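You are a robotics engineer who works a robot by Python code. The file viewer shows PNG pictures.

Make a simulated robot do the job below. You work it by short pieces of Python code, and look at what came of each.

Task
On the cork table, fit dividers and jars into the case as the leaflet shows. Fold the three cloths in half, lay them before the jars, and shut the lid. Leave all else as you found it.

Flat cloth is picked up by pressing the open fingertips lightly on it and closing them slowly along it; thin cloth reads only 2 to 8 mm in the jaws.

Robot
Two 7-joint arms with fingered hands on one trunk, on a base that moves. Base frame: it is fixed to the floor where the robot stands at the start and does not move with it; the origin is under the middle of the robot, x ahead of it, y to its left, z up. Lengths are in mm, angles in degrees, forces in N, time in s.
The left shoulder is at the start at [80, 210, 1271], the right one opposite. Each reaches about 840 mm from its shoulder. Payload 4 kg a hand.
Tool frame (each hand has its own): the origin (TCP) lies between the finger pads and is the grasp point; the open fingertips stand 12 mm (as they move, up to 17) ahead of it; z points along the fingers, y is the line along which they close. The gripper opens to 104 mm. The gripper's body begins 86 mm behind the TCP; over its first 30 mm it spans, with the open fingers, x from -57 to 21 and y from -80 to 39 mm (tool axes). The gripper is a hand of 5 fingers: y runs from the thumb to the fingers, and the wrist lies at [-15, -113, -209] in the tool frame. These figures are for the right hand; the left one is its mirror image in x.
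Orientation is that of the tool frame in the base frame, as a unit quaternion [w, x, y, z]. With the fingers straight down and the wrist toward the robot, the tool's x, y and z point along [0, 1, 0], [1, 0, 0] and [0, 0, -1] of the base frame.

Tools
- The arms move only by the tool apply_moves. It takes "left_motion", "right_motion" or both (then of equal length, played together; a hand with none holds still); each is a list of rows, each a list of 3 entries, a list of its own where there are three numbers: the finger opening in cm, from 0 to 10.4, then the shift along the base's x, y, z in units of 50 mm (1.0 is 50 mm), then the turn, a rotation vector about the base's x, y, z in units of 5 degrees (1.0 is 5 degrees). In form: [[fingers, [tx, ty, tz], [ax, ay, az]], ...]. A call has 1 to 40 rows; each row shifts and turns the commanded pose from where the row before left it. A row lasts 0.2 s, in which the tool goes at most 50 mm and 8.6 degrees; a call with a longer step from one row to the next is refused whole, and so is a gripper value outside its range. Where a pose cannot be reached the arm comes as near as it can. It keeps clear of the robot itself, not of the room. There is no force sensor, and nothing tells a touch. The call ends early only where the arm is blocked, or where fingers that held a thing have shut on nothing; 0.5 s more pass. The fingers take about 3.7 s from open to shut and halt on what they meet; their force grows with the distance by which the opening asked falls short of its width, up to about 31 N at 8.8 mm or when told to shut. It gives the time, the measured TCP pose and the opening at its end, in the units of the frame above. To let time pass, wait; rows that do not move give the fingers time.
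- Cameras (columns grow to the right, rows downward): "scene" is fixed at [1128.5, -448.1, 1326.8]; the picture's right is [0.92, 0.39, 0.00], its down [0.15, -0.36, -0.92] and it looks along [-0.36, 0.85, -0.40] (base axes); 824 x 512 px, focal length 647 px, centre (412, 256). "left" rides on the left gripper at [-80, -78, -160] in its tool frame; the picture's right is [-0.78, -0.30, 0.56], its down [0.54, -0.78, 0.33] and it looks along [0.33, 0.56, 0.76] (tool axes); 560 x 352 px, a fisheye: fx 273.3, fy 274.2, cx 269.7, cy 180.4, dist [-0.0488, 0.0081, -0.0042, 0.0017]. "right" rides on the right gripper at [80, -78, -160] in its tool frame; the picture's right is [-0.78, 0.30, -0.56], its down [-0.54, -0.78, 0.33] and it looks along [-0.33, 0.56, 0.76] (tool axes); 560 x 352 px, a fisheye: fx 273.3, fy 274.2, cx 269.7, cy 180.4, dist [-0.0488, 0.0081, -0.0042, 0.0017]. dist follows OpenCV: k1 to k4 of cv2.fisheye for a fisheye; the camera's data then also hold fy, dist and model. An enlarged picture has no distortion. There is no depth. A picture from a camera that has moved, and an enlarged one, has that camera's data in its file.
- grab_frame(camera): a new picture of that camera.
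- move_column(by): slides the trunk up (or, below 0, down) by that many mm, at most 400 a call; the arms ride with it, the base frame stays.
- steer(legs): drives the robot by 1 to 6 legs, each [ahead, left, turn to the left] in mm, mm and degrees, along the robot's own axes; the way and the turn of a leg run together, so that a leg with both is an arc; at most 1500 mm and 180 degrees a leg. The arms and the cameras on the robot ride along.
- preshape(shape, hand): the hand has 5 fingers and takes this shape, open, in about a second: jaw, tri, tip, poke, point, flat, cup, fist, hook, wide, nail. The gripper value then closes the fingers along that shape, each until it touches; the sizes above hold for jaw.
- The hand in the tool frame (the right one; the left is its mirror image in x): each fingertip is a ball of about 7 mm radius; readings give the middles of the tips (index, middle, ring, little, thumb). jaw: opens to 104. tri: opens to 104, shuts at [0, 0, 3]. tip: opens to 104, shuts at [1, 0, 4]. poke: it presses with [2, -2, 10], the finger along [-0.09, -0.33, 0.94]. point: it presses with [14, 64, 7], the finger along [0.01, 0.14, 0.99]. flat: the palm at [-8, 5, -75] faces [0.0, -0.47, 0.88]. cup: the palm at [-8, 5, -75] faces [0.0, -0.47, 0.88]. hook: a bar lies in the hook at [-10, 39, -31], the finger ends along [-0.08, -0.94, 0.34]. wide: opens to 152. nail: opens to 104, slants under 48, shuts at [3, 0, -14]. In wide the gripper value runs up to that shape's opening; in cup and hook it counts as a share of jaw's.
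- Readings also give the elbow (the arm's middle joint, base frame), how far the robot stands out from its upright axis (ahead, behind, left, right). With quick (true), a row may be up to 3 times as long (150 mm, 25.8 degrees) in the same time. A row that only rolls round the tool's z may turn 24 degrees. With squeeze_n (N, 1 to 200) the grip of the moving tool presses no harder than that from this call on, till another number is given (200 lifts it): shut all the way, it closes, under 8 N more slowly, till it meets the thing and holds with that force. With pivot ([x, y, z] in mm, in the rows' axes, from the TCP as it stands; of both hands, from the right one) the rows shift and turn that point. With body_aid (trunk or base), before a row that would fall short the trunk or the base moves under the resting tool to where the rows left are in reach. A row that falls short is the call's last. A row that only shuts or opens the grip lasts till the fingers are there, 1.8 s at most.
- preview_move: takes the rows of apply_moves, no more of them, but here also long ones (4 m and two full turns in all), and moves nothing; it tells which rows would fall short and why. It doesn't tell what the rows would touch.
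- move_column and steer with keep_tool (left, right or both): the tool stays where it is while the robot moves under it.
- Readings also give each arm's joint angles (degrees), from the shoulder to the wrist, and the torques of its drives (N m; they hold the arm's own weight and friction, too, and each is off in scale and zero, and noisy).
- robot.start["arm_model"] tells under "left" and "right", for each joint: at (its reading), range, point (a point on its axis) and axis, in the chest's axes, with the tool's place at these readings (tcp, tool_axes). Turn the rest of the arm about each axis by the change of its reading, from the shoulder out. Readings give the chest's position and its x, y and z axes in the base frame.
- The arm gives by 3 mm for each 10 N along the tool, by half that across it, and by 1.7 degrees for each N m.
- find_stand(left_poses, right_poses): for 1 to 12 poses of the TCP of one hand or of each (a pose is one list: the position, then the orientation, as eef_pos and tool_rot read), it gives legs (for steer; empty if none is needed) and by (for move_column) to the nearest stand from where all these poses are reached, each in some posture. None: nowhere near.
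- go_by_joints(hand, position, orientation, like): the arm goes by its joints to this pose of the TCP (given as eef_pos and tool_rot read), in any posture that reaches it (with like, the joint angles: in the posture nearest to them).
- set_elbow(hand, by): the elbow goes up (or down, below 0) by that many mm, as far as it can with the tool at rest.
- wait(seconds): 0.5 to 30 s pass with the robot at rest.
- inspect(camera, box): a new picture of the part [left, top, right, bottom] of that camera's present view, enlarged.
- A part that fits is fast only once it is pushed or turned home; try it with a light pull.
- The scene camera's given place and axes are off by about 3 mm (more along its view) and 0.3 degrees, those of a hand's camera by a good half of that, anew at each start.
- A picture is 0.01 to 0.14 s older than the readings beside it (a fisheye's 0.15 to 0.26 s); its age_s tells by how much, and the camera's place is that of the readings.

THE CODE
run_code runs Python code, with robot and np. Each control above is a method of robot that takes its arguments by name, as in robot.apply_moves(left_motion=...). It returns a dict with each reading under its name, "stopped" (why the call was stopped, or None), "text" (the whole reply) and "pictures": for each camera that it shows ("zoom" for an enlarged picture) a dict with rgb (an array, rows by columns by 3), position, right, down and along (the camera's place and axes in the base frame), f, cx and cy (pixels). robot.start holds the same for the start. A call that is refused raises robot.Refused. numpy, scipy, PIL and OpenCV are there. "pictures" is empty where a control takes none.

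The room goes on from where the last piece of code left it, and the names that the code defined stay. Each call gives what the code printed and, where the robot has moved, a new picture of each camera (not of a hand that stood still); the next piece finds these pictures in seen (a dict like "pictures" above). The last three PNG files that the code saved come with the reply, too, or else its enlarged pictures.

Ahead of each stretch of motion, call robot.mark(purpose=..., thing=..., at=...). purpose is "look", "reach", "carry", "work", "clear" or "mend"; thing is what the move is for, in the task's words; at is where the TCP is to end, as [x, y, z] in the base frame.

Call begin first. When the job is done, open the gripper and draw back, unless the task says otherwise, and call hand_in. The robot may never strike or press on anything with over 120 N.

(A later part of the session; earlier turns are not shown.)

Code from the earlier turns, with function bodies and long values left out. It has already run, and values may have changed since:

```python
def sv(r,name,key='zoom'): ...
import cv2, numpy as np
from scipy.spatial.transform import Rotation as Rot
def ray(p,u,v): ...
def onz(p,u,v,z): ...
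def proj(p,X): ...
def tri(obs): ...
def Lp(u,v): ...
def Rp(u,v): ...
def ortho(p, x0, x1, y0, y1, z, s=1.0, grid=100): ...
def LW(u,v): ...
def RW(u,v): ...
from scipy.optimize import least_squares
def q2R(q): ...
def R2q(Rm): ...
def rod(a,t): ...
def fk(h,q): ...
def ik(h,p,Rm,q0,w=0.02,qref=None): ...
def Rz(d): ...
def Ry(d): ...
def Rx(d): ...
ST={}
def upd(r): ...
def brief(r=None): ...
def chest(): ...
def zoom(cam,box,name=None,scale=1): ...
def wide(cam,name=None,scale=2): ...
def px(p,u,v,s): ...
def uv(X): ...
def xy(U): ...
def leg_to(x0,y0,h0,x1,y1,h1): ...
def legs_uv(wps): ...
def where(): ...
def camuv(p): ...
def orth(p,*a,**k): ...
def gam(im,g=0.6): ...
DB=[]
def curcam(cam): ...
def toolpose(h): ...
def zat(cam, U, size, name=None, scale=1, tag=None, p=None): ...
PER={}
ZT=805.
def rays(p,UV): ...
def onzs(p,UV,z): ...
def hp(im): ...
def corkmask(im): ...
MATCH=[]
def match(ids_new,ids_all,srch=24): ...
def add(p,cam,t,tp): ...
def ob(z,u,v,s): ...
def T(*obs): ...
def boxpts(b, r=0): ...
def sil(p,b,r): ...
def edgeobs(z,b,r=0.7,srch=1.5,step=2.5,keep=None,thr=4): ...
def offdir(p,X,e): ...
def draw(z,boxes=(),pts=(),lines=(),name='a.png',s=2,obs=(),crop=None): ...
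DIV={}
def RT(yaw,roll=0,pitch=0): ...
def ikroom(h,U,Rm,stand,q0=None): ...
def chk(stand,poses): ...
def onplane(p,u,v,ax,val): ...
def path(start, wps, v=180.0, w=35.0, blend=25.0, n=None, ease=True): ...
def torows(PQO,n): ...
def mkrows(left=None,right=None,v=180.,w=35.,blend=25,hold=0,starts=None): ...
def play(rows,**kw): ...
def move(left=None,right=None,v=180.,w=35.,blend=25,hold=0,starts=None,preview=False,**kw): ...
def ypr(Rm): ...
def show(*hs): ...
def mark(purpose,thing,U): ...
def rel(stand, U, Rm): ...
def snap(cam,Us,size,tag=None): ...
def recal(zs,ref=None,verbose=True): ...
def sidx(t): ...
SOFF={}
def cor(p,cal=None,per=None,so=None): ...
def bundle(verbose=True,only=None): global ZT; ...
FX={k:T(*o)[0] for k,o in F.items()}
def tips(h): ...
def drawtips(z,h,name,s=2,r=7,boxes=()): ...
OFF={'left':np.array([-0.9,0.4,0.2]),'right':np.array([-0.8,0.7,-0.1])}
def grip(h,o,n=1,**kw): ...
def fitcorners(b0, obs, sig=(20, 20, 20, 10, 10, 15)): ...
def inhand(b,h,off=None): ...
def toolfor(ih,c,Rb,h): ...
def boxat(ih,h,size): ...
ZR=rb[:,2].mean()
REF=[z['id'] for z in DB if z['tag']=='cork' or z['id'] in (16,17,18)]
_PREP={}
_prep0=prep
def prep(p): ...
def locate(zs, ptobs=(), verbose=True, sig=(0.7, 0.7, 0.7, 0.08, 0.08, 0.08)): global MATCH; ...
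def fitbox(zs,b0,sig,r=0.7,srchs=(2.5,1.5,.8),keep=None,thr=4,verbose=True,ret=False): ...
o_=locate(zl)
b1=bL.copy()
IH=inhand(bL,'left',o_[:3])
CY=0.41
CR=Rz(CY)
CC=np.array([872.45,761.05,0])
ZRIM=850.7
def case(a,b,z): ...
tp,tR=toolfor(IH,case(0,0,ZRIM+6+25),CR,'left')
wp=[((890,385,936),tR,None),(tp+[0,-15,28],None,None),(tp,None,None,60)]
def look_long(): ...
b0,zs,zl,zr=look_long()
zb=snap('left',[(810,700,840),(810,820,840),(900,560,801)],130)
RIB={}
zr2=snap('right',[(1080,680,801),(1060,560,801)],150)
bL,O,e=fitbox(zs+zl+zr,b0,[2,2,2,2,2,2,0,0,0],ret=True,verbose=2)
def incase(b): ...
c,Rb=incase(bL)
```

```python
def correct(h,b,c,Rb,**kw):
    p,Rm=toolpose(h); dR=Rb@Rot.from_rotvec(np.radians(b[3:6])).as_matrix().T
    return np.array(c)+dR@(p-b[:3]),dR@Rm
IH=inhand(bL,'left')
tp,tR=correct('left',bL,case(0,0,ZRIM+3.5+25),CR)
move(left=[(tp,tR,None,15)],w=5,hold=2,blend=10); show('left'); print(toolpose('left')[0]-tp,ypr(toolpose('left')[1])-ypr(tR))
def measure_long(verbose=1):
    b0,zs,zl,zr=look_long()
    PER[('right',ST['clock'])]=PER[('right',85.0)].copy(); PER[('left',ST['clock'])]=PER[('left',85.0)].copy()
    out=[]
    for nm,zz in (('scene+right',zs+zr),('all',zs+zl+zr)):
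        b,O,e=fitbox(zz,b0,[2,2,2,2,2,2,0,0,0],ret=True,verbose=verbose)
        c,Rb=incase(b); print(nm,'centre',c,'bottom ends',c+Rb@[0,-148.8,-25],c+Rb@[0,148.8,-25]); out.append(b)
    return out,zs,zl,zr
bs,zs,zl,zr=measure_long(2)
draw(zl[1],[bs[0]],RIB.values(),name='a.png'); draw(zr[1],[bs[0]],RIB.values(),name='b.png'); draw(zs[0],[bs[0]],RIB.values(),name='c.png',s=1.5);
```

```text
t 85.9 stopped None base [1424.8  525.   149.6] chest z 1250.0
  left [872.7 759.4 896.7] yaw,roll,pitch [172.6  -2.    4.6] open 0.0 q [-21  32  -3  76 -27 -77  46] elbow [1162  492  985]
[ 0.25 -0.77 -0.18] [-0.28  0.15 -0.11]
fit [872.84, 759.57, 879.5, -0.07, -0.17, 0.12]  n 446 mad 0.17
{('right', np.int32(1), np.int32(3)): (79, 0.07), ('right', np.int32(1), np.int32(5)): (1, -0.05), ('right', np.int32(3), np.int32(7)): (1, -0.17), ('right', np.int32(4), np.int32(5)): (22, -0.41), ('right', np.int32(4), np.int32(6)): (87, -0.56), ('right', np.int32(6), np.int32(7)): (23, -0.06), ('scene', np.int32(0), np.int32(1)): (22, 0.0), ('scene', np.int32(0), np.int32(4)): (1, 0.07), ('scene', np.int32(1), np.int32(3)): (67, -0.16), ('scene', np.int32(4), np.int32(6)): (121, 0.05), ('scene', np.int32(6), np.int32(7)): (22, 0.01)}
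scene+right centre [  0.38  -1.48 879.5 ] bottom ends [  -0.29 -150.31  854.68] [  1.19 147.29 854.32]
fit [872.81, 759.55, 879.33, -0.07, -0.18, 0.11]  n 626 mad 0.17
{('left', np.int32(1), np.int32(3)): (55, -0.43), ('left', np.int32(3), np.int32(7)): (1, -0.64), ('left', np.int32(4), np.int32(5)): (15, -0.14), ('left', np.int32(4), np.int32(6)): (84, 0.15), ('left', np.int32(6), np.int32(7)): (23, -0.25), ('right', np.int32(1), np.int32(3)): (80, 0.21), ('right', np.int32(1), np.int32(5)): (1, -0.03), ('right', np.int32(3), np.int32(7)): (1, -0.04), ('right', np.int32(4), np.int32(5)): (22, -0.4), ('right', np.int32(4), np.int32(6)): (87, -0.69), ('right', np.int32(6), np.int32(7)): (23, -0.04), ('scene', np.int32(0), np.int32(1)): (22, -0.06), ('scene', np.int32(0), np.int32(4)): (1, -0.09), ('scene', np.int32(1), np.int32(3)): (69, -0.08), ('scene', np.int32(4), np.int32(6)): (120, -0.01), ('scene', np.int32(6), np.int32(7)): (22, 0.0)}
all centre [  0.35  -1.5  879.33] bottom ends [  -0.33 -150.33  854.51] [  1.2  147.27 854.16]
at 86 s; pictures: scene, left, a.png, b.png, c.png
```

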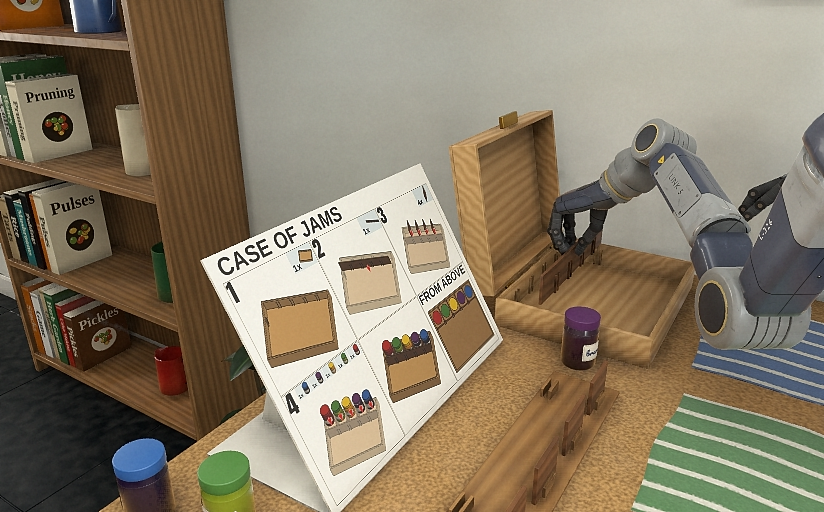

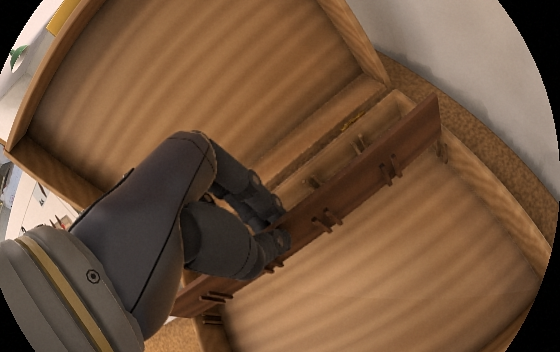

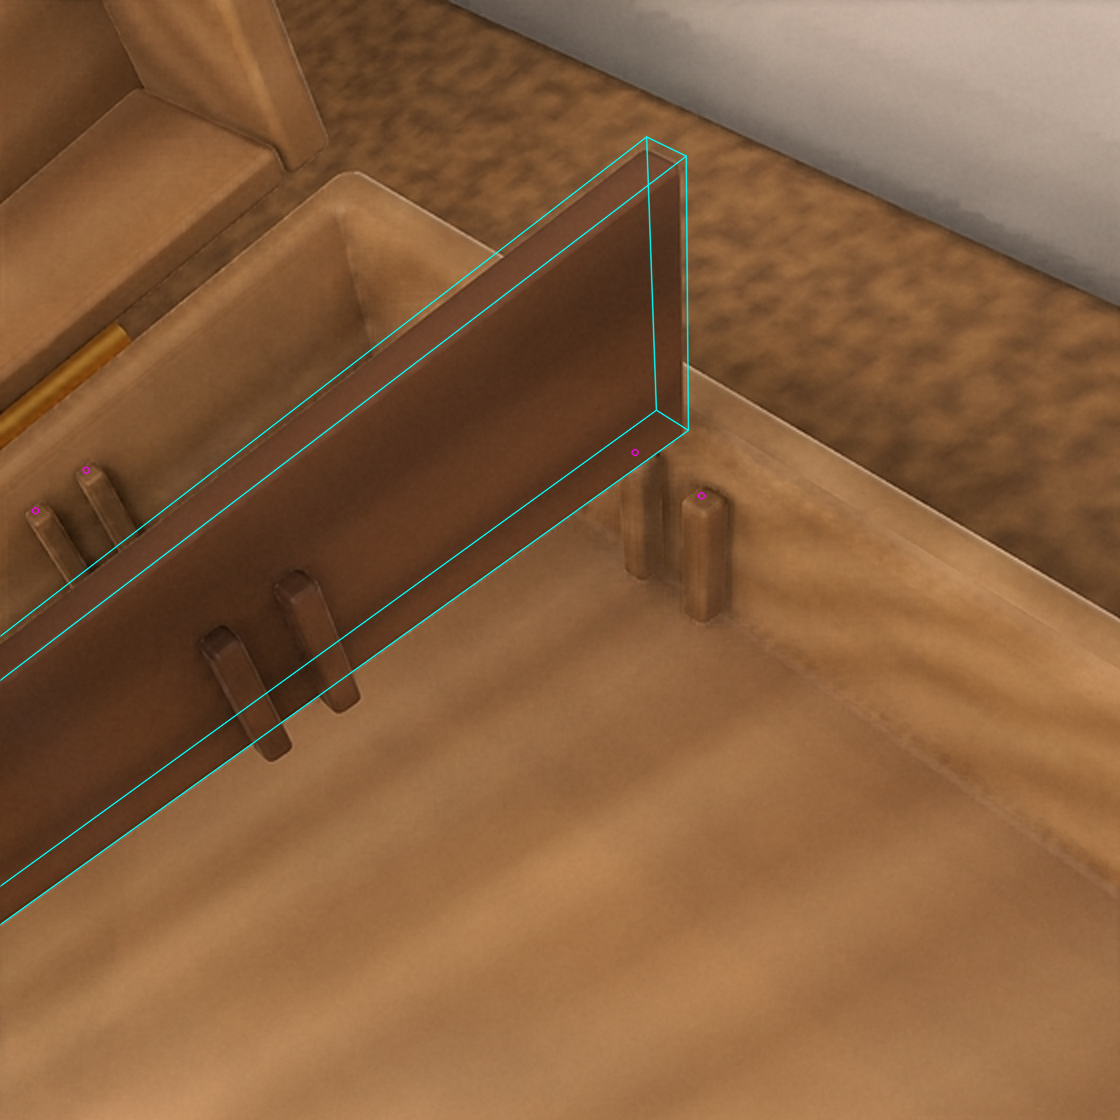

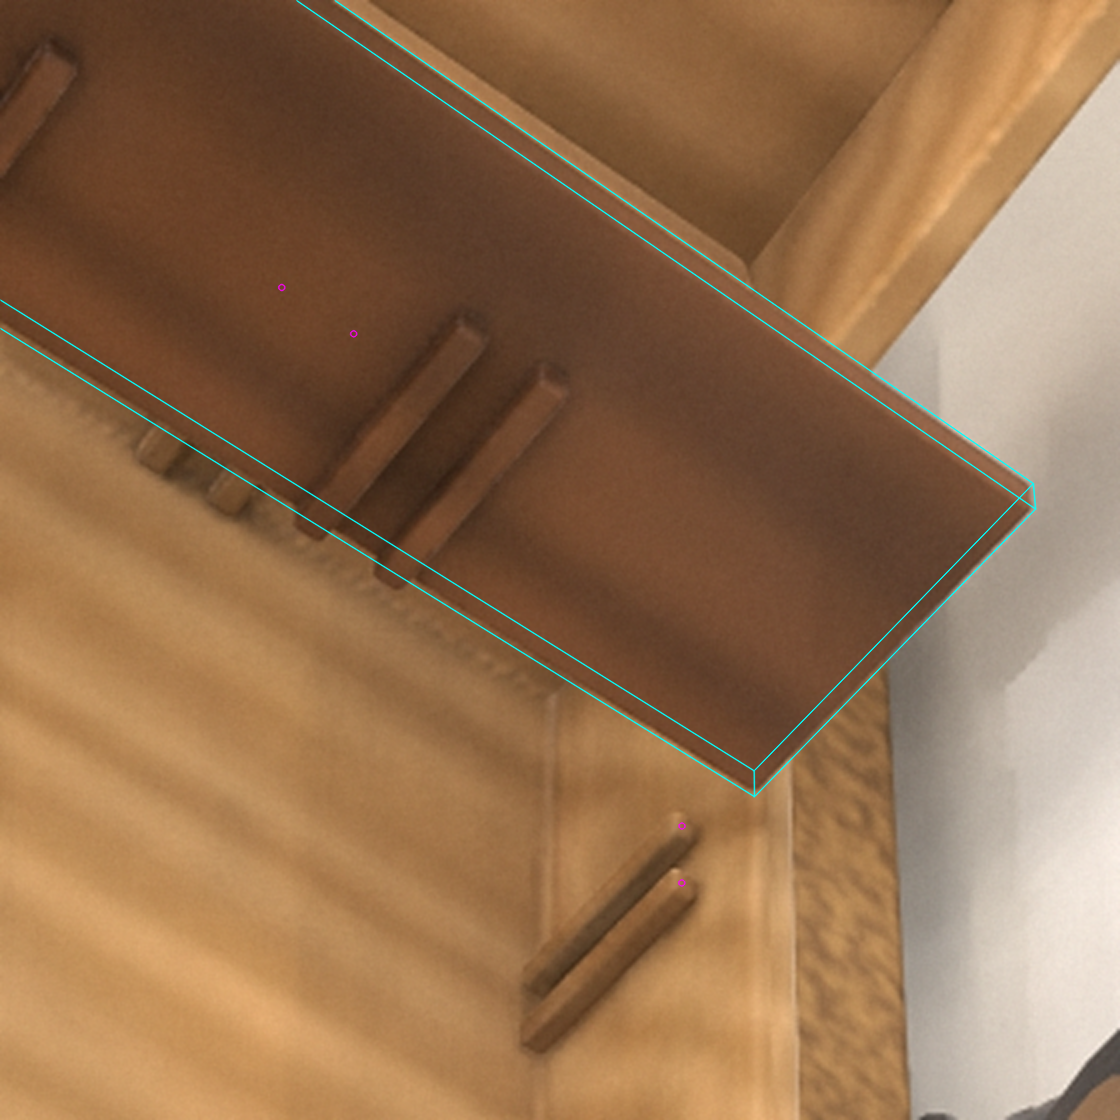

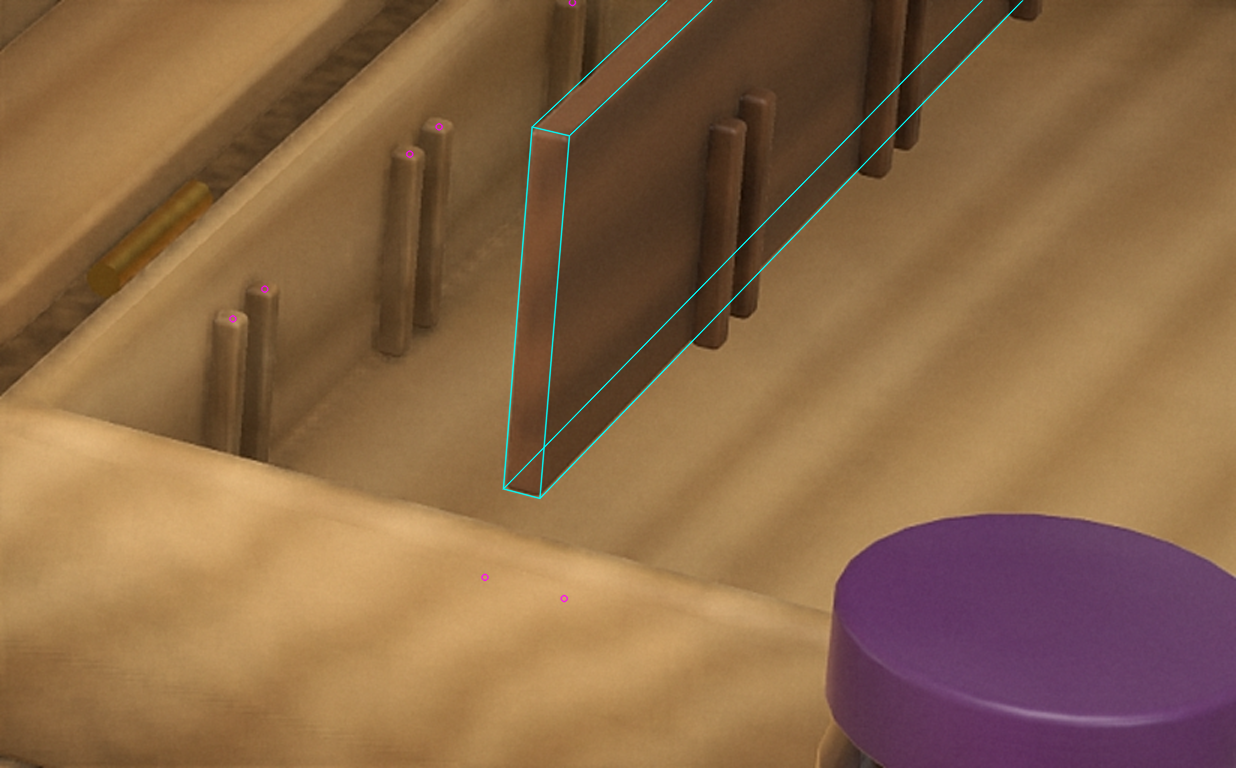

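```python
def measure_long(verbose=1):
    b0,zs,zl,zr=look_long()
    zr2=snap('right',[(1080,680,801),(1060,560,801),(900,560,801)],150); locate(zr2+zr)
    b,O,e=fitbox(zs+zr,b0,[2,2,2,2,2,2,0,0,0],ret=True,verbose=verbose)
    c,Rb=incase(b); print('centre',c,'bottom ends',c+Rb@[0,-148.8,-25],c+Rb@[0,148.8,-25])
    return b,zs,zl,zr
bL,zs,zl,zr=measure_long(2)
draw(zr[0],[bL],RIB.values(),name='a.png'); draw(zr[1],[bL],RIB.values(),name='b.png');
```

```text
locate ('right', 85.9) n 397 [-0.54, 0.59, -0.1, -0.04, 0.01, 0.01]
fit [872.84, 759.57, 879.49, -0.08, -0.15, 0.13]  n 438 mad 0.16
{('right', np.int32(1), np.int32(3)): (77, 0.08), ('right', np.int32(1), np.int32(5)): (1, -0.06), ('right', np.int32(3), np.int32(7)): (1, -0.16), ('right', np.int32(4), np.int32(5)): (22, -0.45), ('right', np.int32(4), np.int32(6)): (85, -0.56), ('right', np.int32(6), np.int32(7)): (23, -0.07), ('scene', np.int32(0), np.int32(1)): (22, -0.01), ('scene', np.int32(0), np.int32(4)): (1, 0.08), ('scene', np.int32(1), np.int32(3)): (66, -0.14), ('scene', np.int32(4), np.int32(6)): (118, 0.04), ('scene', np.int32(6), np.int32(7)): (22, 0.01)}
centre [  0.38  -1.48 879.49] bottom ends [  -0.29 -150.31  854.68] [  1.18 147.29 854.29]
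at 86 s; pictures: a.png, b.png
```

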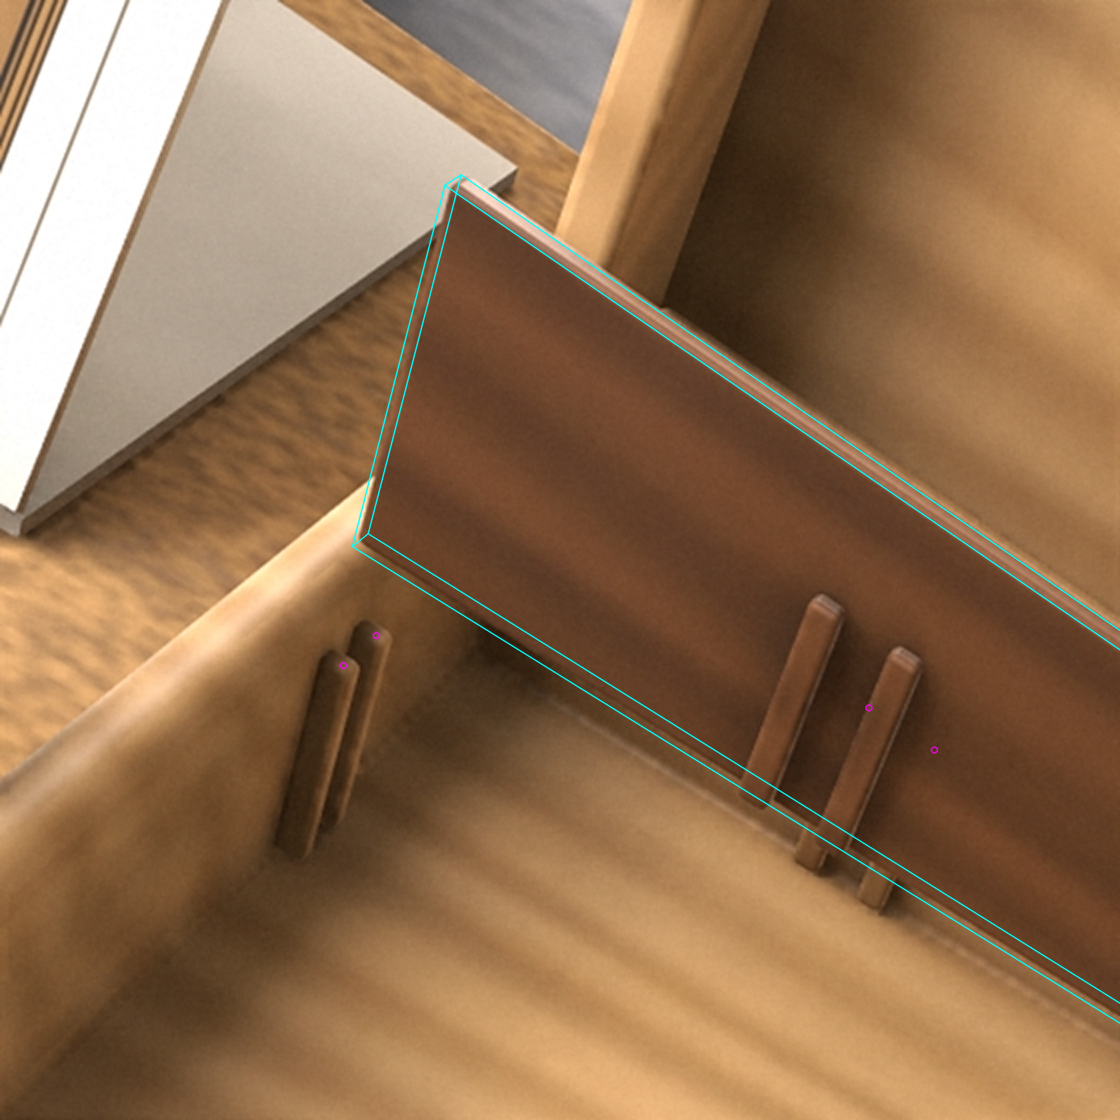

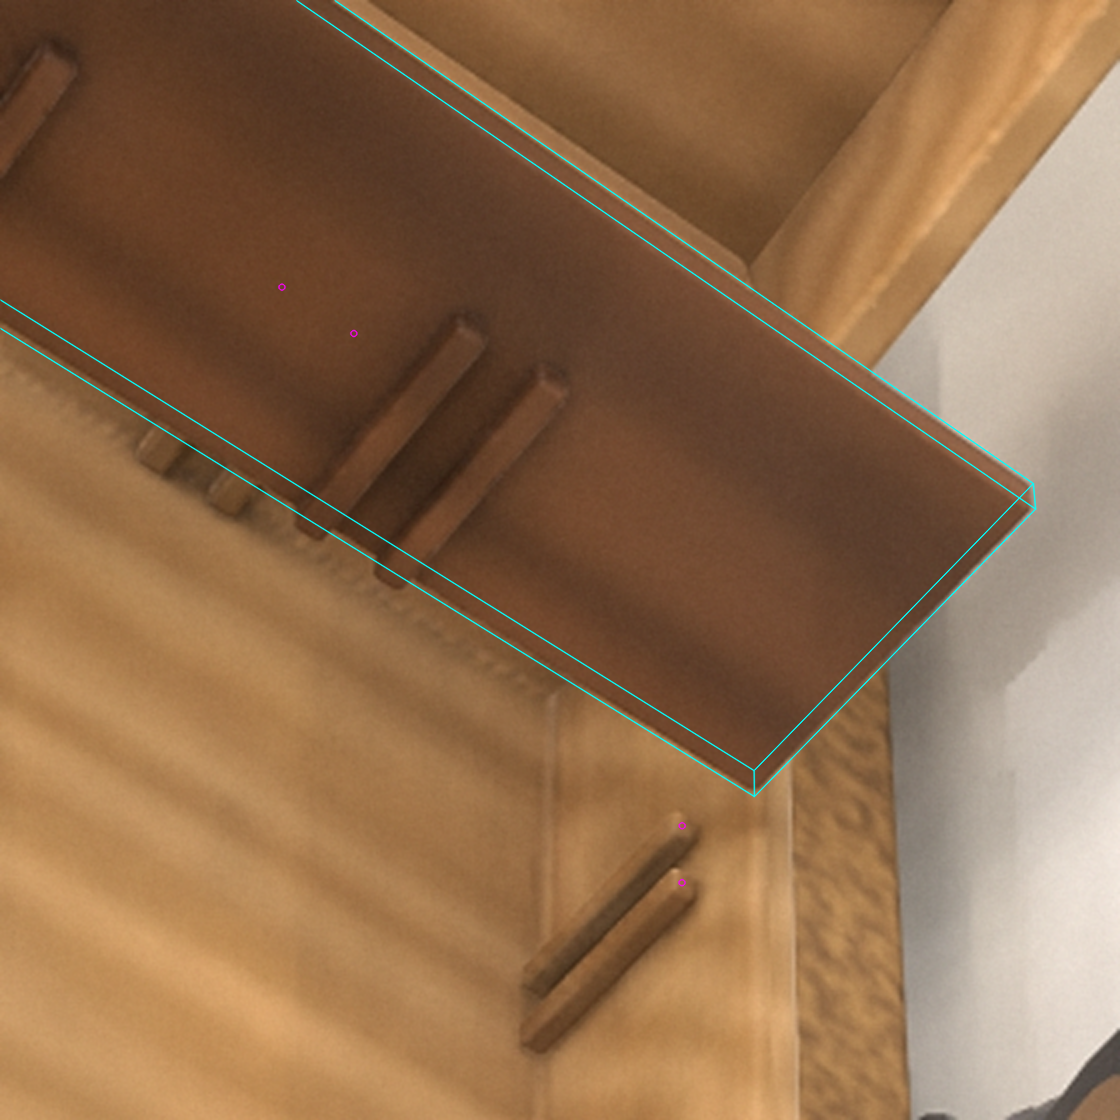

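```python
upd(robot.wait(seconds=0.5)); show('left')
bL,zs,zl,zr=measure_long(2)
draw(zr[0],[bL],RIB.values(),name='a.png');
```

```text
t 86.4 stopped None base [1424.8  525.   149.6] chest z 1250.0
  left [872.8 759.5 896.7] yaw,roll,pitch [172.6  -2.    4.6] open 0.0 q [-21  32  -3  76 -27 -77  46] elbow [1162  492  985]
locate ('right', 86.4) n 390 [-0.52, 0.66, -0.02, -0.05, 0.01, 0.01]
fit [873.0, 759.82, 879.08, 0.05, -0.07, -0.46]  n 448 mad 0.13
{('right', np.int32(1), np.int32(3)): (85, -0.07), ('right', np.int32(1), np.int32(5)): (1, -0.28), ('right', np.int32(3), np.int32(7)): (1, -0.16), ('right', np.int32(4), np.int32(5)): (23, -0.23), ('right', np.int32(4), np.int32(6)): (88, -0.08), ('right', np.int32(6), np.int32(7)): (23, -0.23), ('scene', np.int32(0), np.int32(1)): (22, -0.06), ('scene', np.int32(0), np.int32(4)): (1, -0.27), ('scene', np.int32(1), np.int32(3)): (64, 0.04), ('scene', np.int32(4), np.int32(6)): (117, -0.12), ('scene', np.int32(6), np.int32(7)): (23, 0.05)}
centre [  0.54  -1.24 879.08] bottom ends [  -1.69 -150.    853.95] [  2.83 147.57 854.2 ]
at 86 s; pictures: scene, a.png
```

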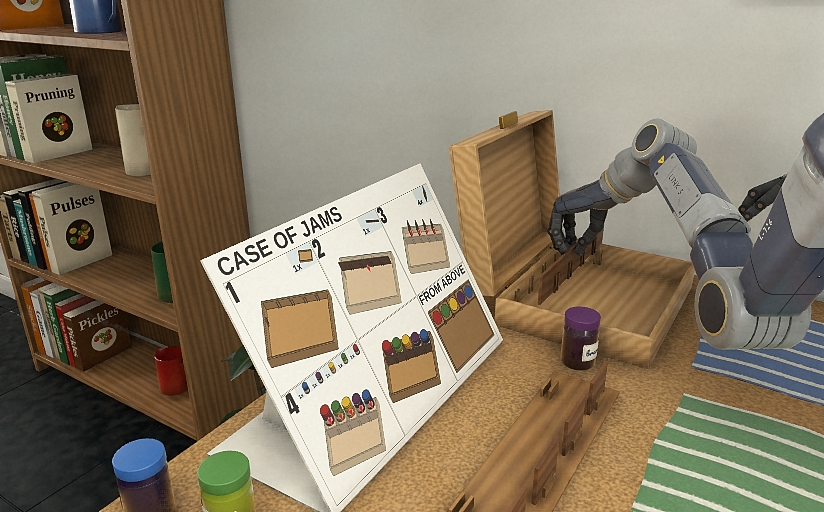

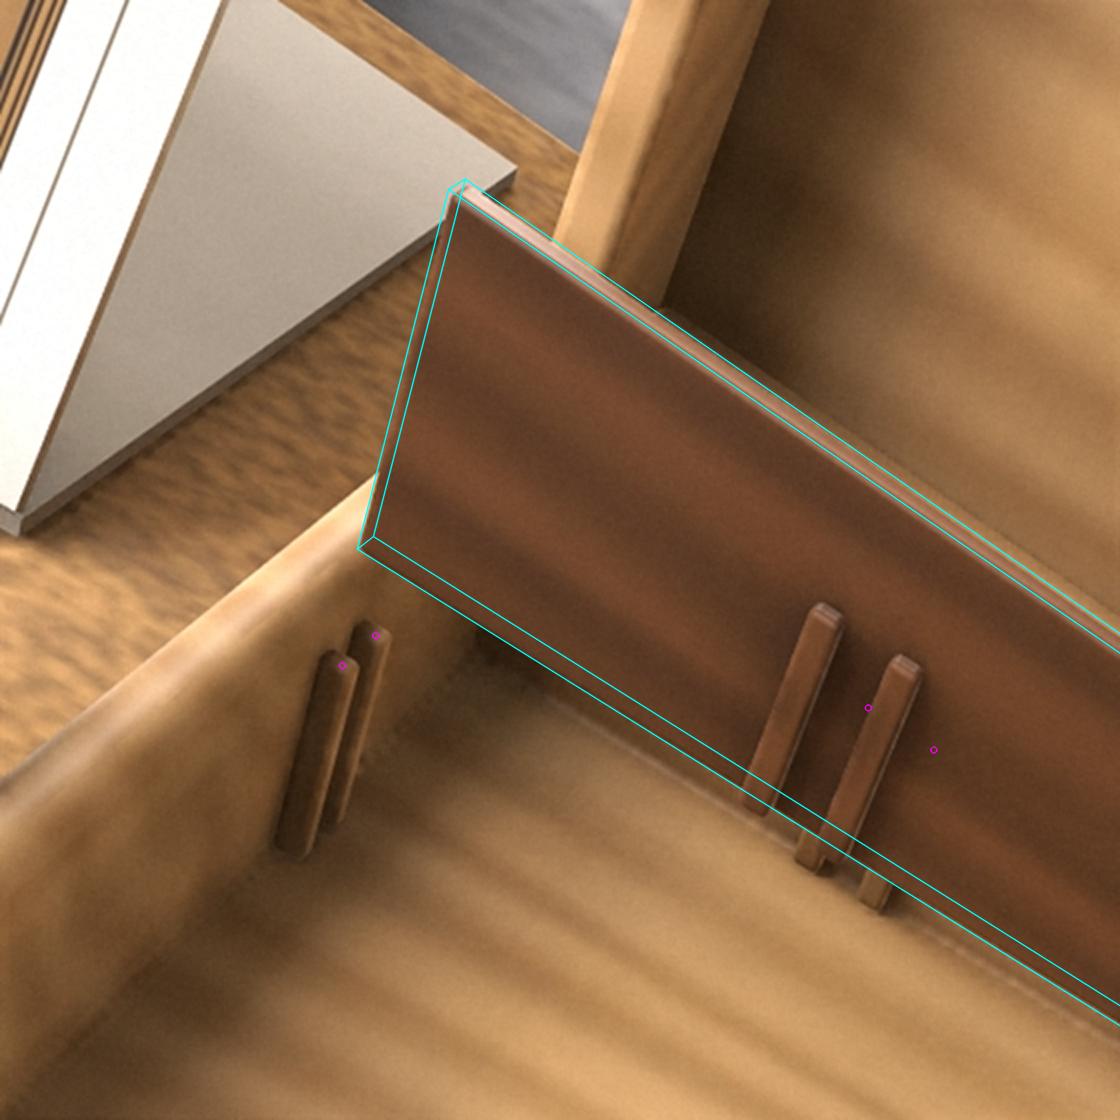

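```python
def quick_long():
    global IH
    b0,zs,zl,zr=look_long()
    PER[('right',ST['clock'])]=PER[('right',86.4)].copy()
    b=fitbox(zs+zr,b0,[2,2,2,2,2,2,0,0,0],verbose=0); c,Rb=incase(b)
    print('t',ST['clock'],'rot',b[3:6],'ends',c+Rb@[0,-148.8,-25],c+Rb@[0,148.8,-25],'tips y',np.array(ST['left_fingertips'])[:,1])
    IH=inhand(b,'left'); return b,zs,zl,zr
IH=inhand(bL,'left'); print(ST['left_fingertips'])
for k in range(4):
    upd(robot.wait(seconds=0.5)); bL,zs,zl,zr=quick_long()
```

```text
[[-5.4, 6.0, 5.1], [10.3, 6.6, 3.0], [27.4, 3.9, -0.2], [41.7, 0.9, -12.3], [0.0, -6.8, 3.0]]
t 86.9 rot [-0.01  0.03 -0.62] ends [  -2.35 -149.24  854.07] [  3.01 148.31 854.02] tips y [ 6.   6.6  3.9  0.9 -6.8]
t 87.4 rot [-0.02 -0.02 -0.62] ends [  -2.55 -149.21  854.06] [  2.83 148.34 853.96] tips y [ 6.   6.6  3.9  0.9 -6.8]
t 88.0 rot [ 0.01 -0.01 -0.62] ends [  -2.53 -149.32  854.18] [  2.84 148.23 854.21] tips y [ 6.   6.6  3.9  0.9 -6.8]
t 88.5 rot [ 0.27  0.13 -1.07] ends [  -3.47 -149.72  853.6 ] [  4.2  147.77 854.99] tips y [ 6.   4.8  3.4  0.9 -8.6]
at 88 s; pictures: scene, 239_zoom.png, 241_zoom.png, 242_zoom.png
```

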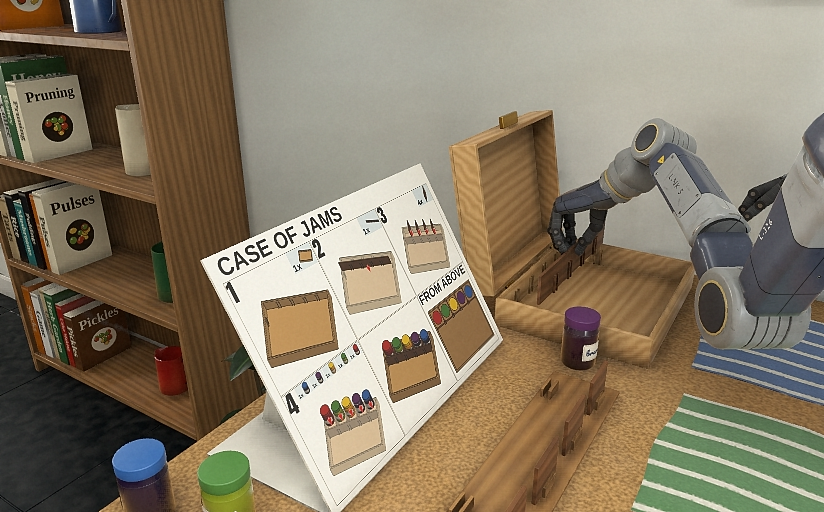

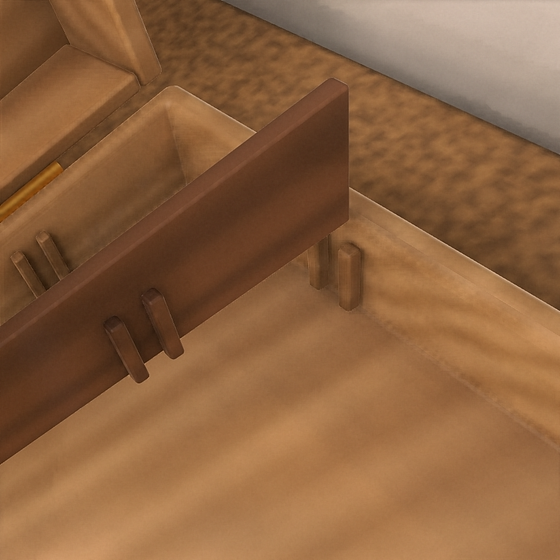

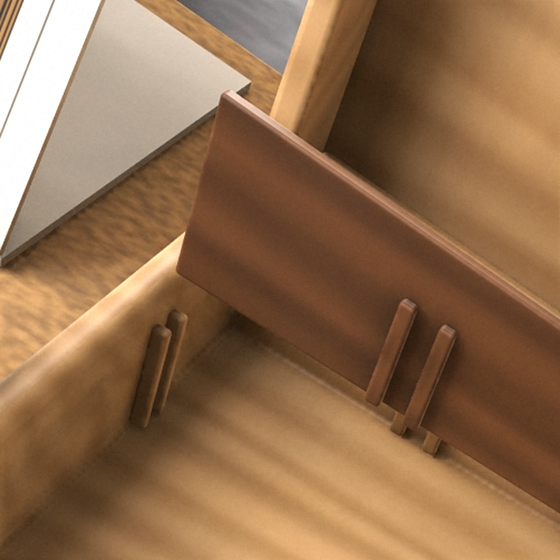

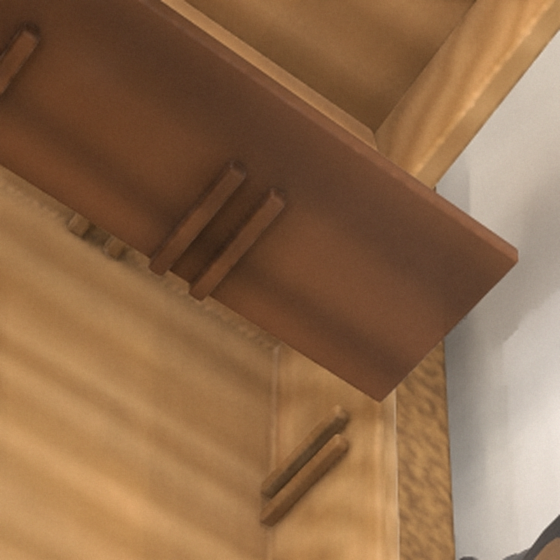

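```python
tp,tR=correct('left',bL,case(0,-0.15,ZRIM+3+25),CR)
move(left=[(tp,tR,None,15),(tp+[0,0,-7.5],None,None,15)],w=5,hold=3,blend=5); show('left'); print(toolpose('left')[0]-tp,ypr(toolpose('left')[1])-ypr(tR))
bL,zs,zl,zr=quick_long()
draw(zr[0],[bL],RIB.values(),name='a.png'); draw(zr[1],[bL],RIB.values(),name='b.png'); draw(zl[1],name='c.png');
```

```text
t 90.1 stopped None base [1424.8  525.   149.6] chest z 1250.0
  left [871.8 760.3 889.1] yaw,roll,pitch [173.9  -1.9   4.6] open 0.0 q [-21  32  -3  75 -28 -77  48] elbow [1163  493  985]
[-0.31 -0.13 -7.31] [-0.15 -0.14  0.12]
t 90.1 rot [ 0.71  0.27 -0.36] ends [  -2.36 -147.94  844.16] [  1.66 149.61 847.86] tips y [ 6.   4.8  3.4  0.9 -8.6]
at 90 s; pictures: scene, left, a.png, b.png, c.png
```

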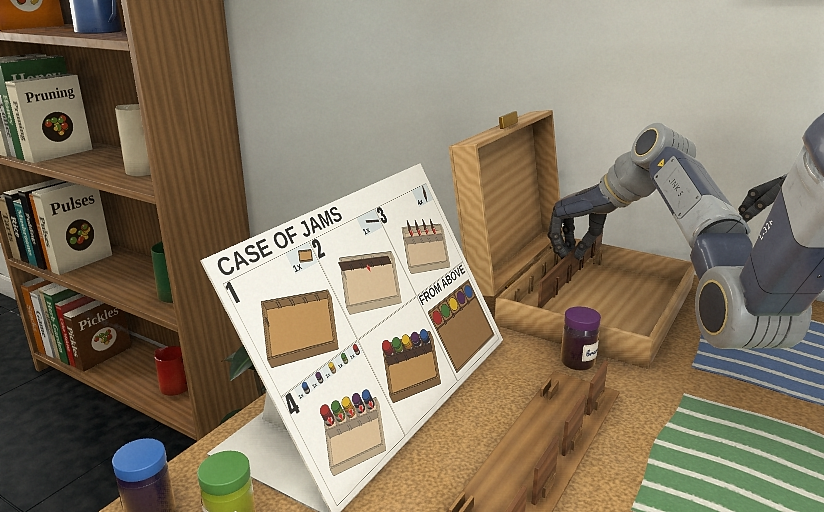

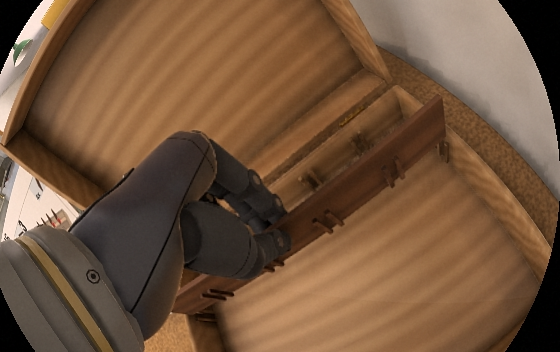

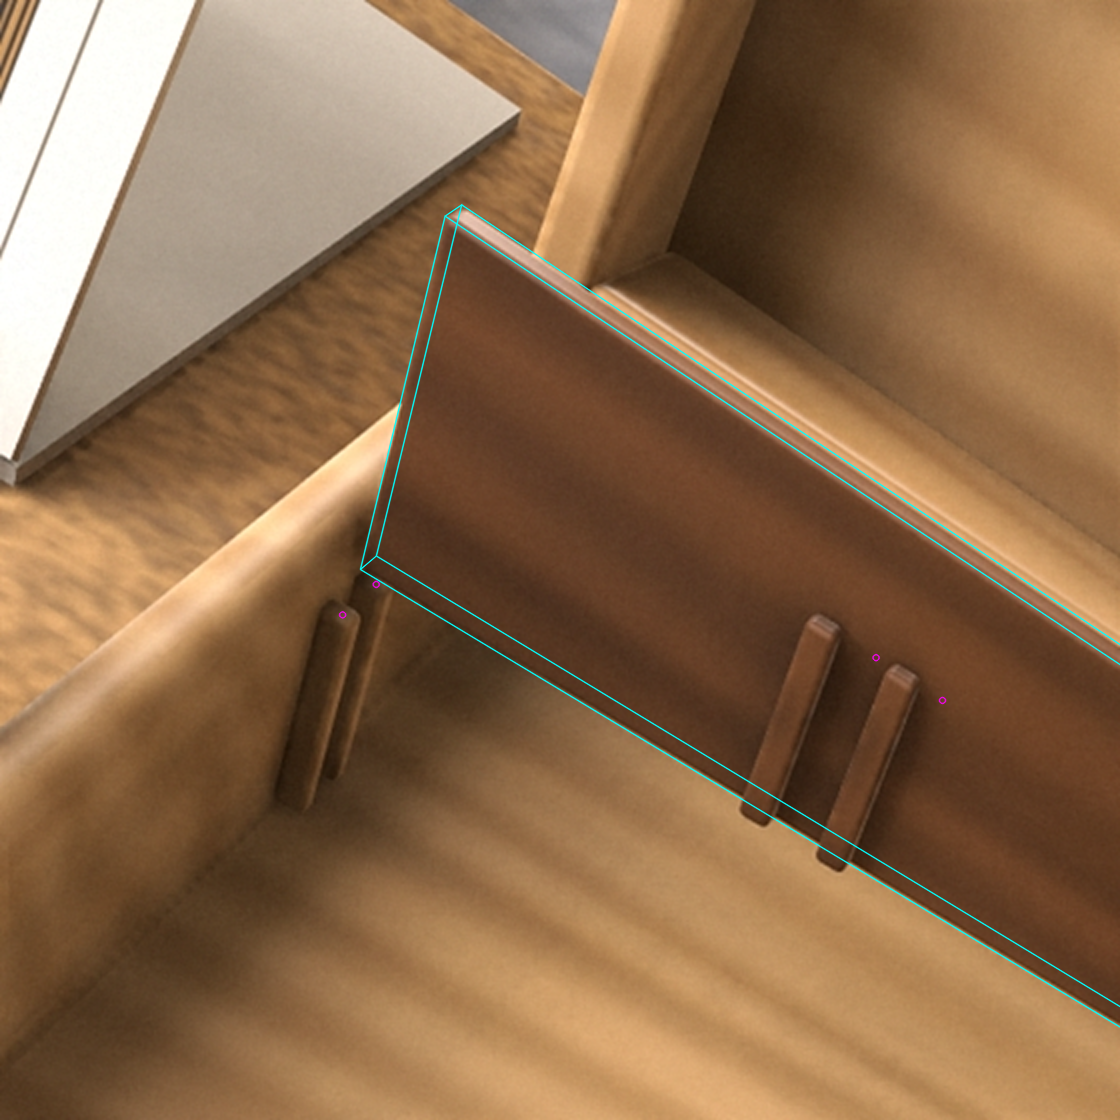

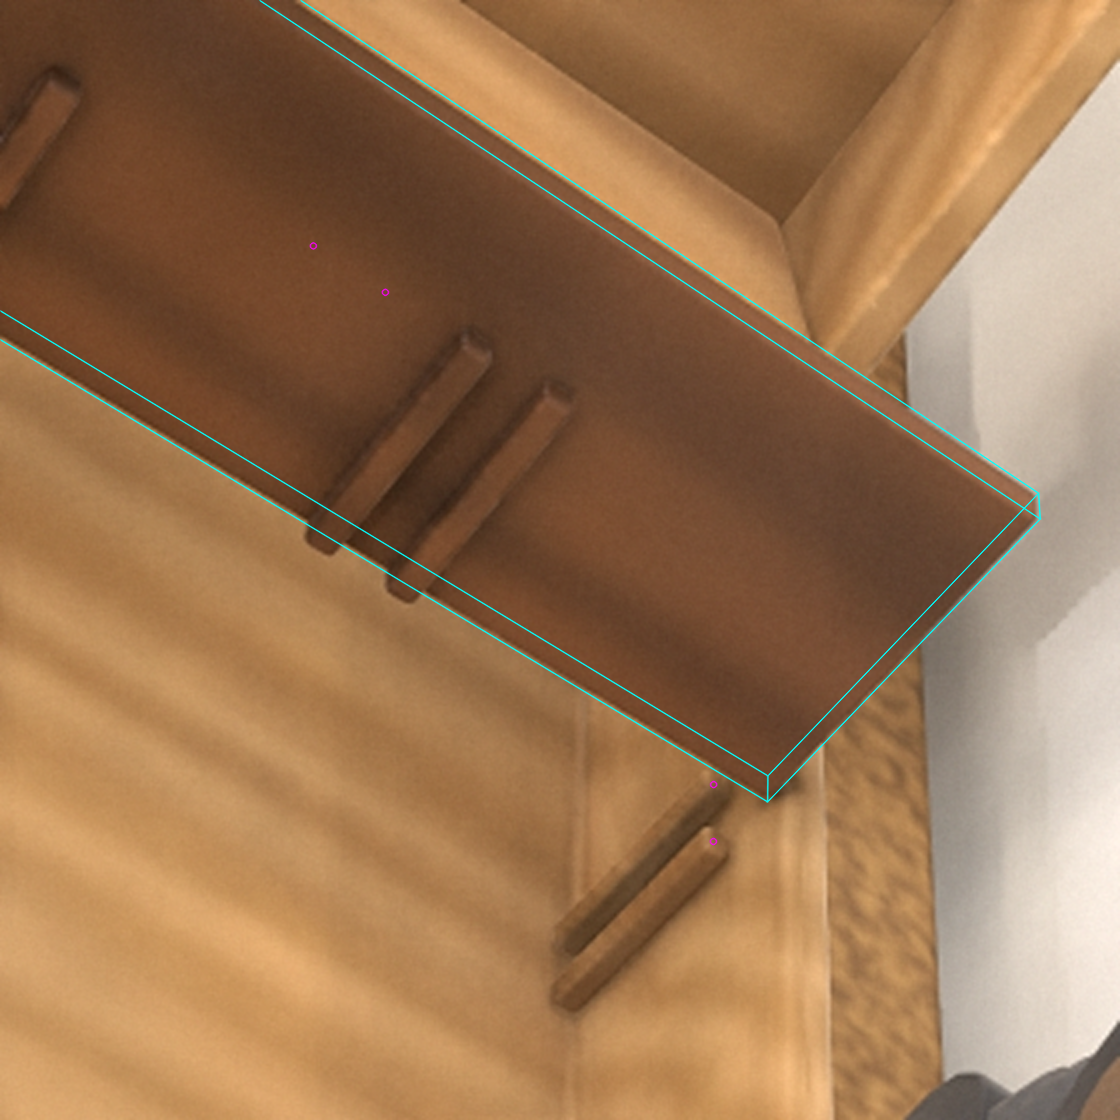

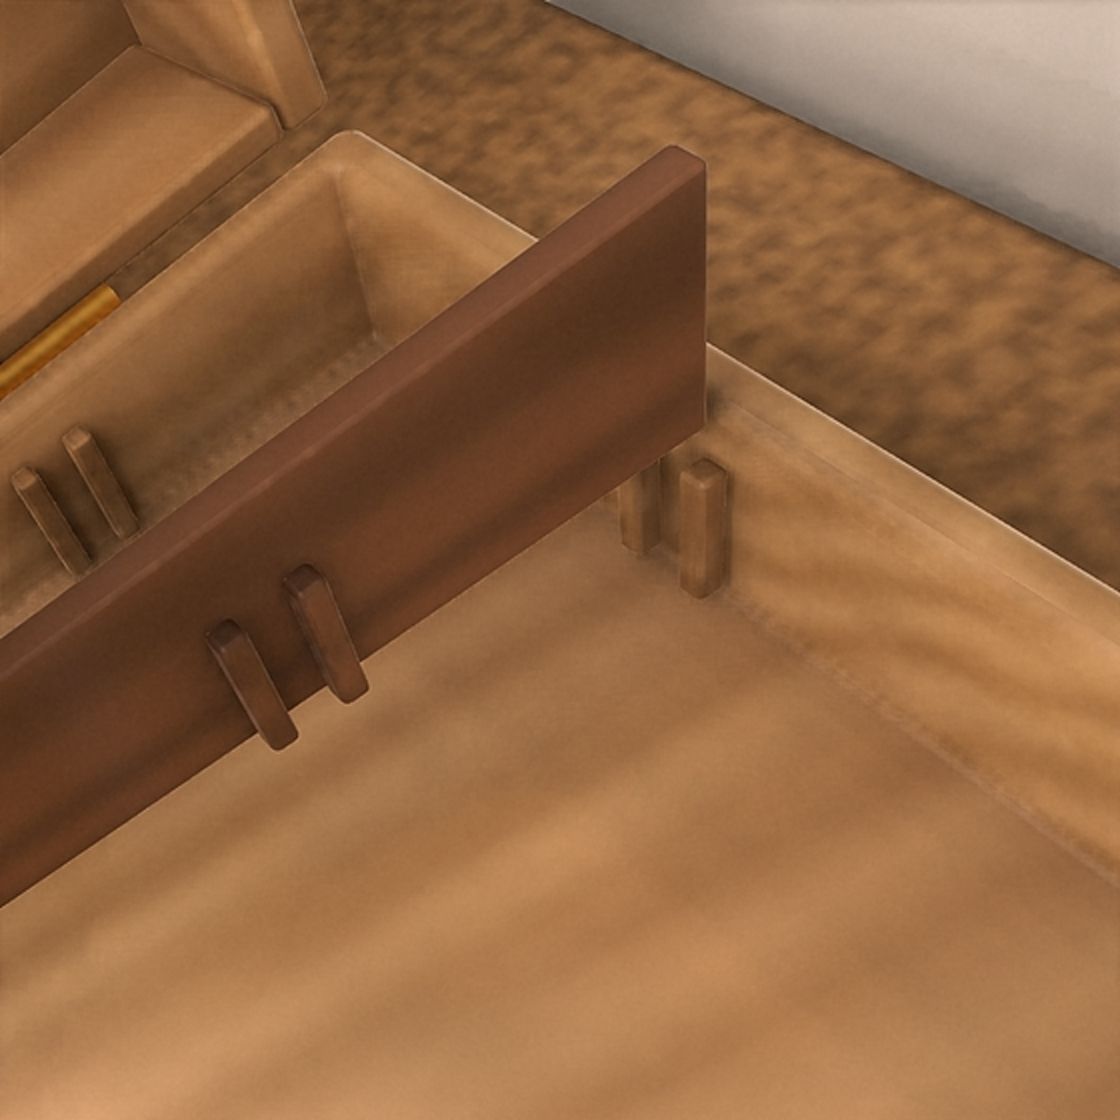

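```python
c,Rb=incase(bL)
tp,tR=correct('left',bL,case(0,-0.3,c[2]-1.5),CR@Rx(0.45))
move(left=[(tp,tR,None,15)],w=5,hold=4,blend=5); show('left'); print(toolpose('left')[0]-tp,ypr(toolpose('left')[1])-ypr(tR))
bL,zs,zl,zr=quick_long()
draw(zs[0],[bL],RIB.values(),name='a.png',s=1.5); draw(zs[1],[bL],RIB.values(),name='b.png',s=1.5); draw(zl[0],name='c.png');
```

```text
t 91.4 stopped None base [1424.8  525.   149.6] chest z 1250.0
  left [871.6 759.9 887.8] yaw,roll,pitch [174.7  -1.5   4.2] open 0.0 q [-21  32  -3  74 -28 -77  49] elbow [1162  495  986]
[-0.4  0.3  0.2] [ 0.05  0.17 -0.11]
t 91.4 rot [0.44 0.23 0.17] ends [  -1.1  -149.03  843.79] [  0.17 148.56 846.09] tips y [ 6.7  4.9  3.4  0.9 -8.6]
at 91 s; pictures: scene, a.png, b.png, c.png
```

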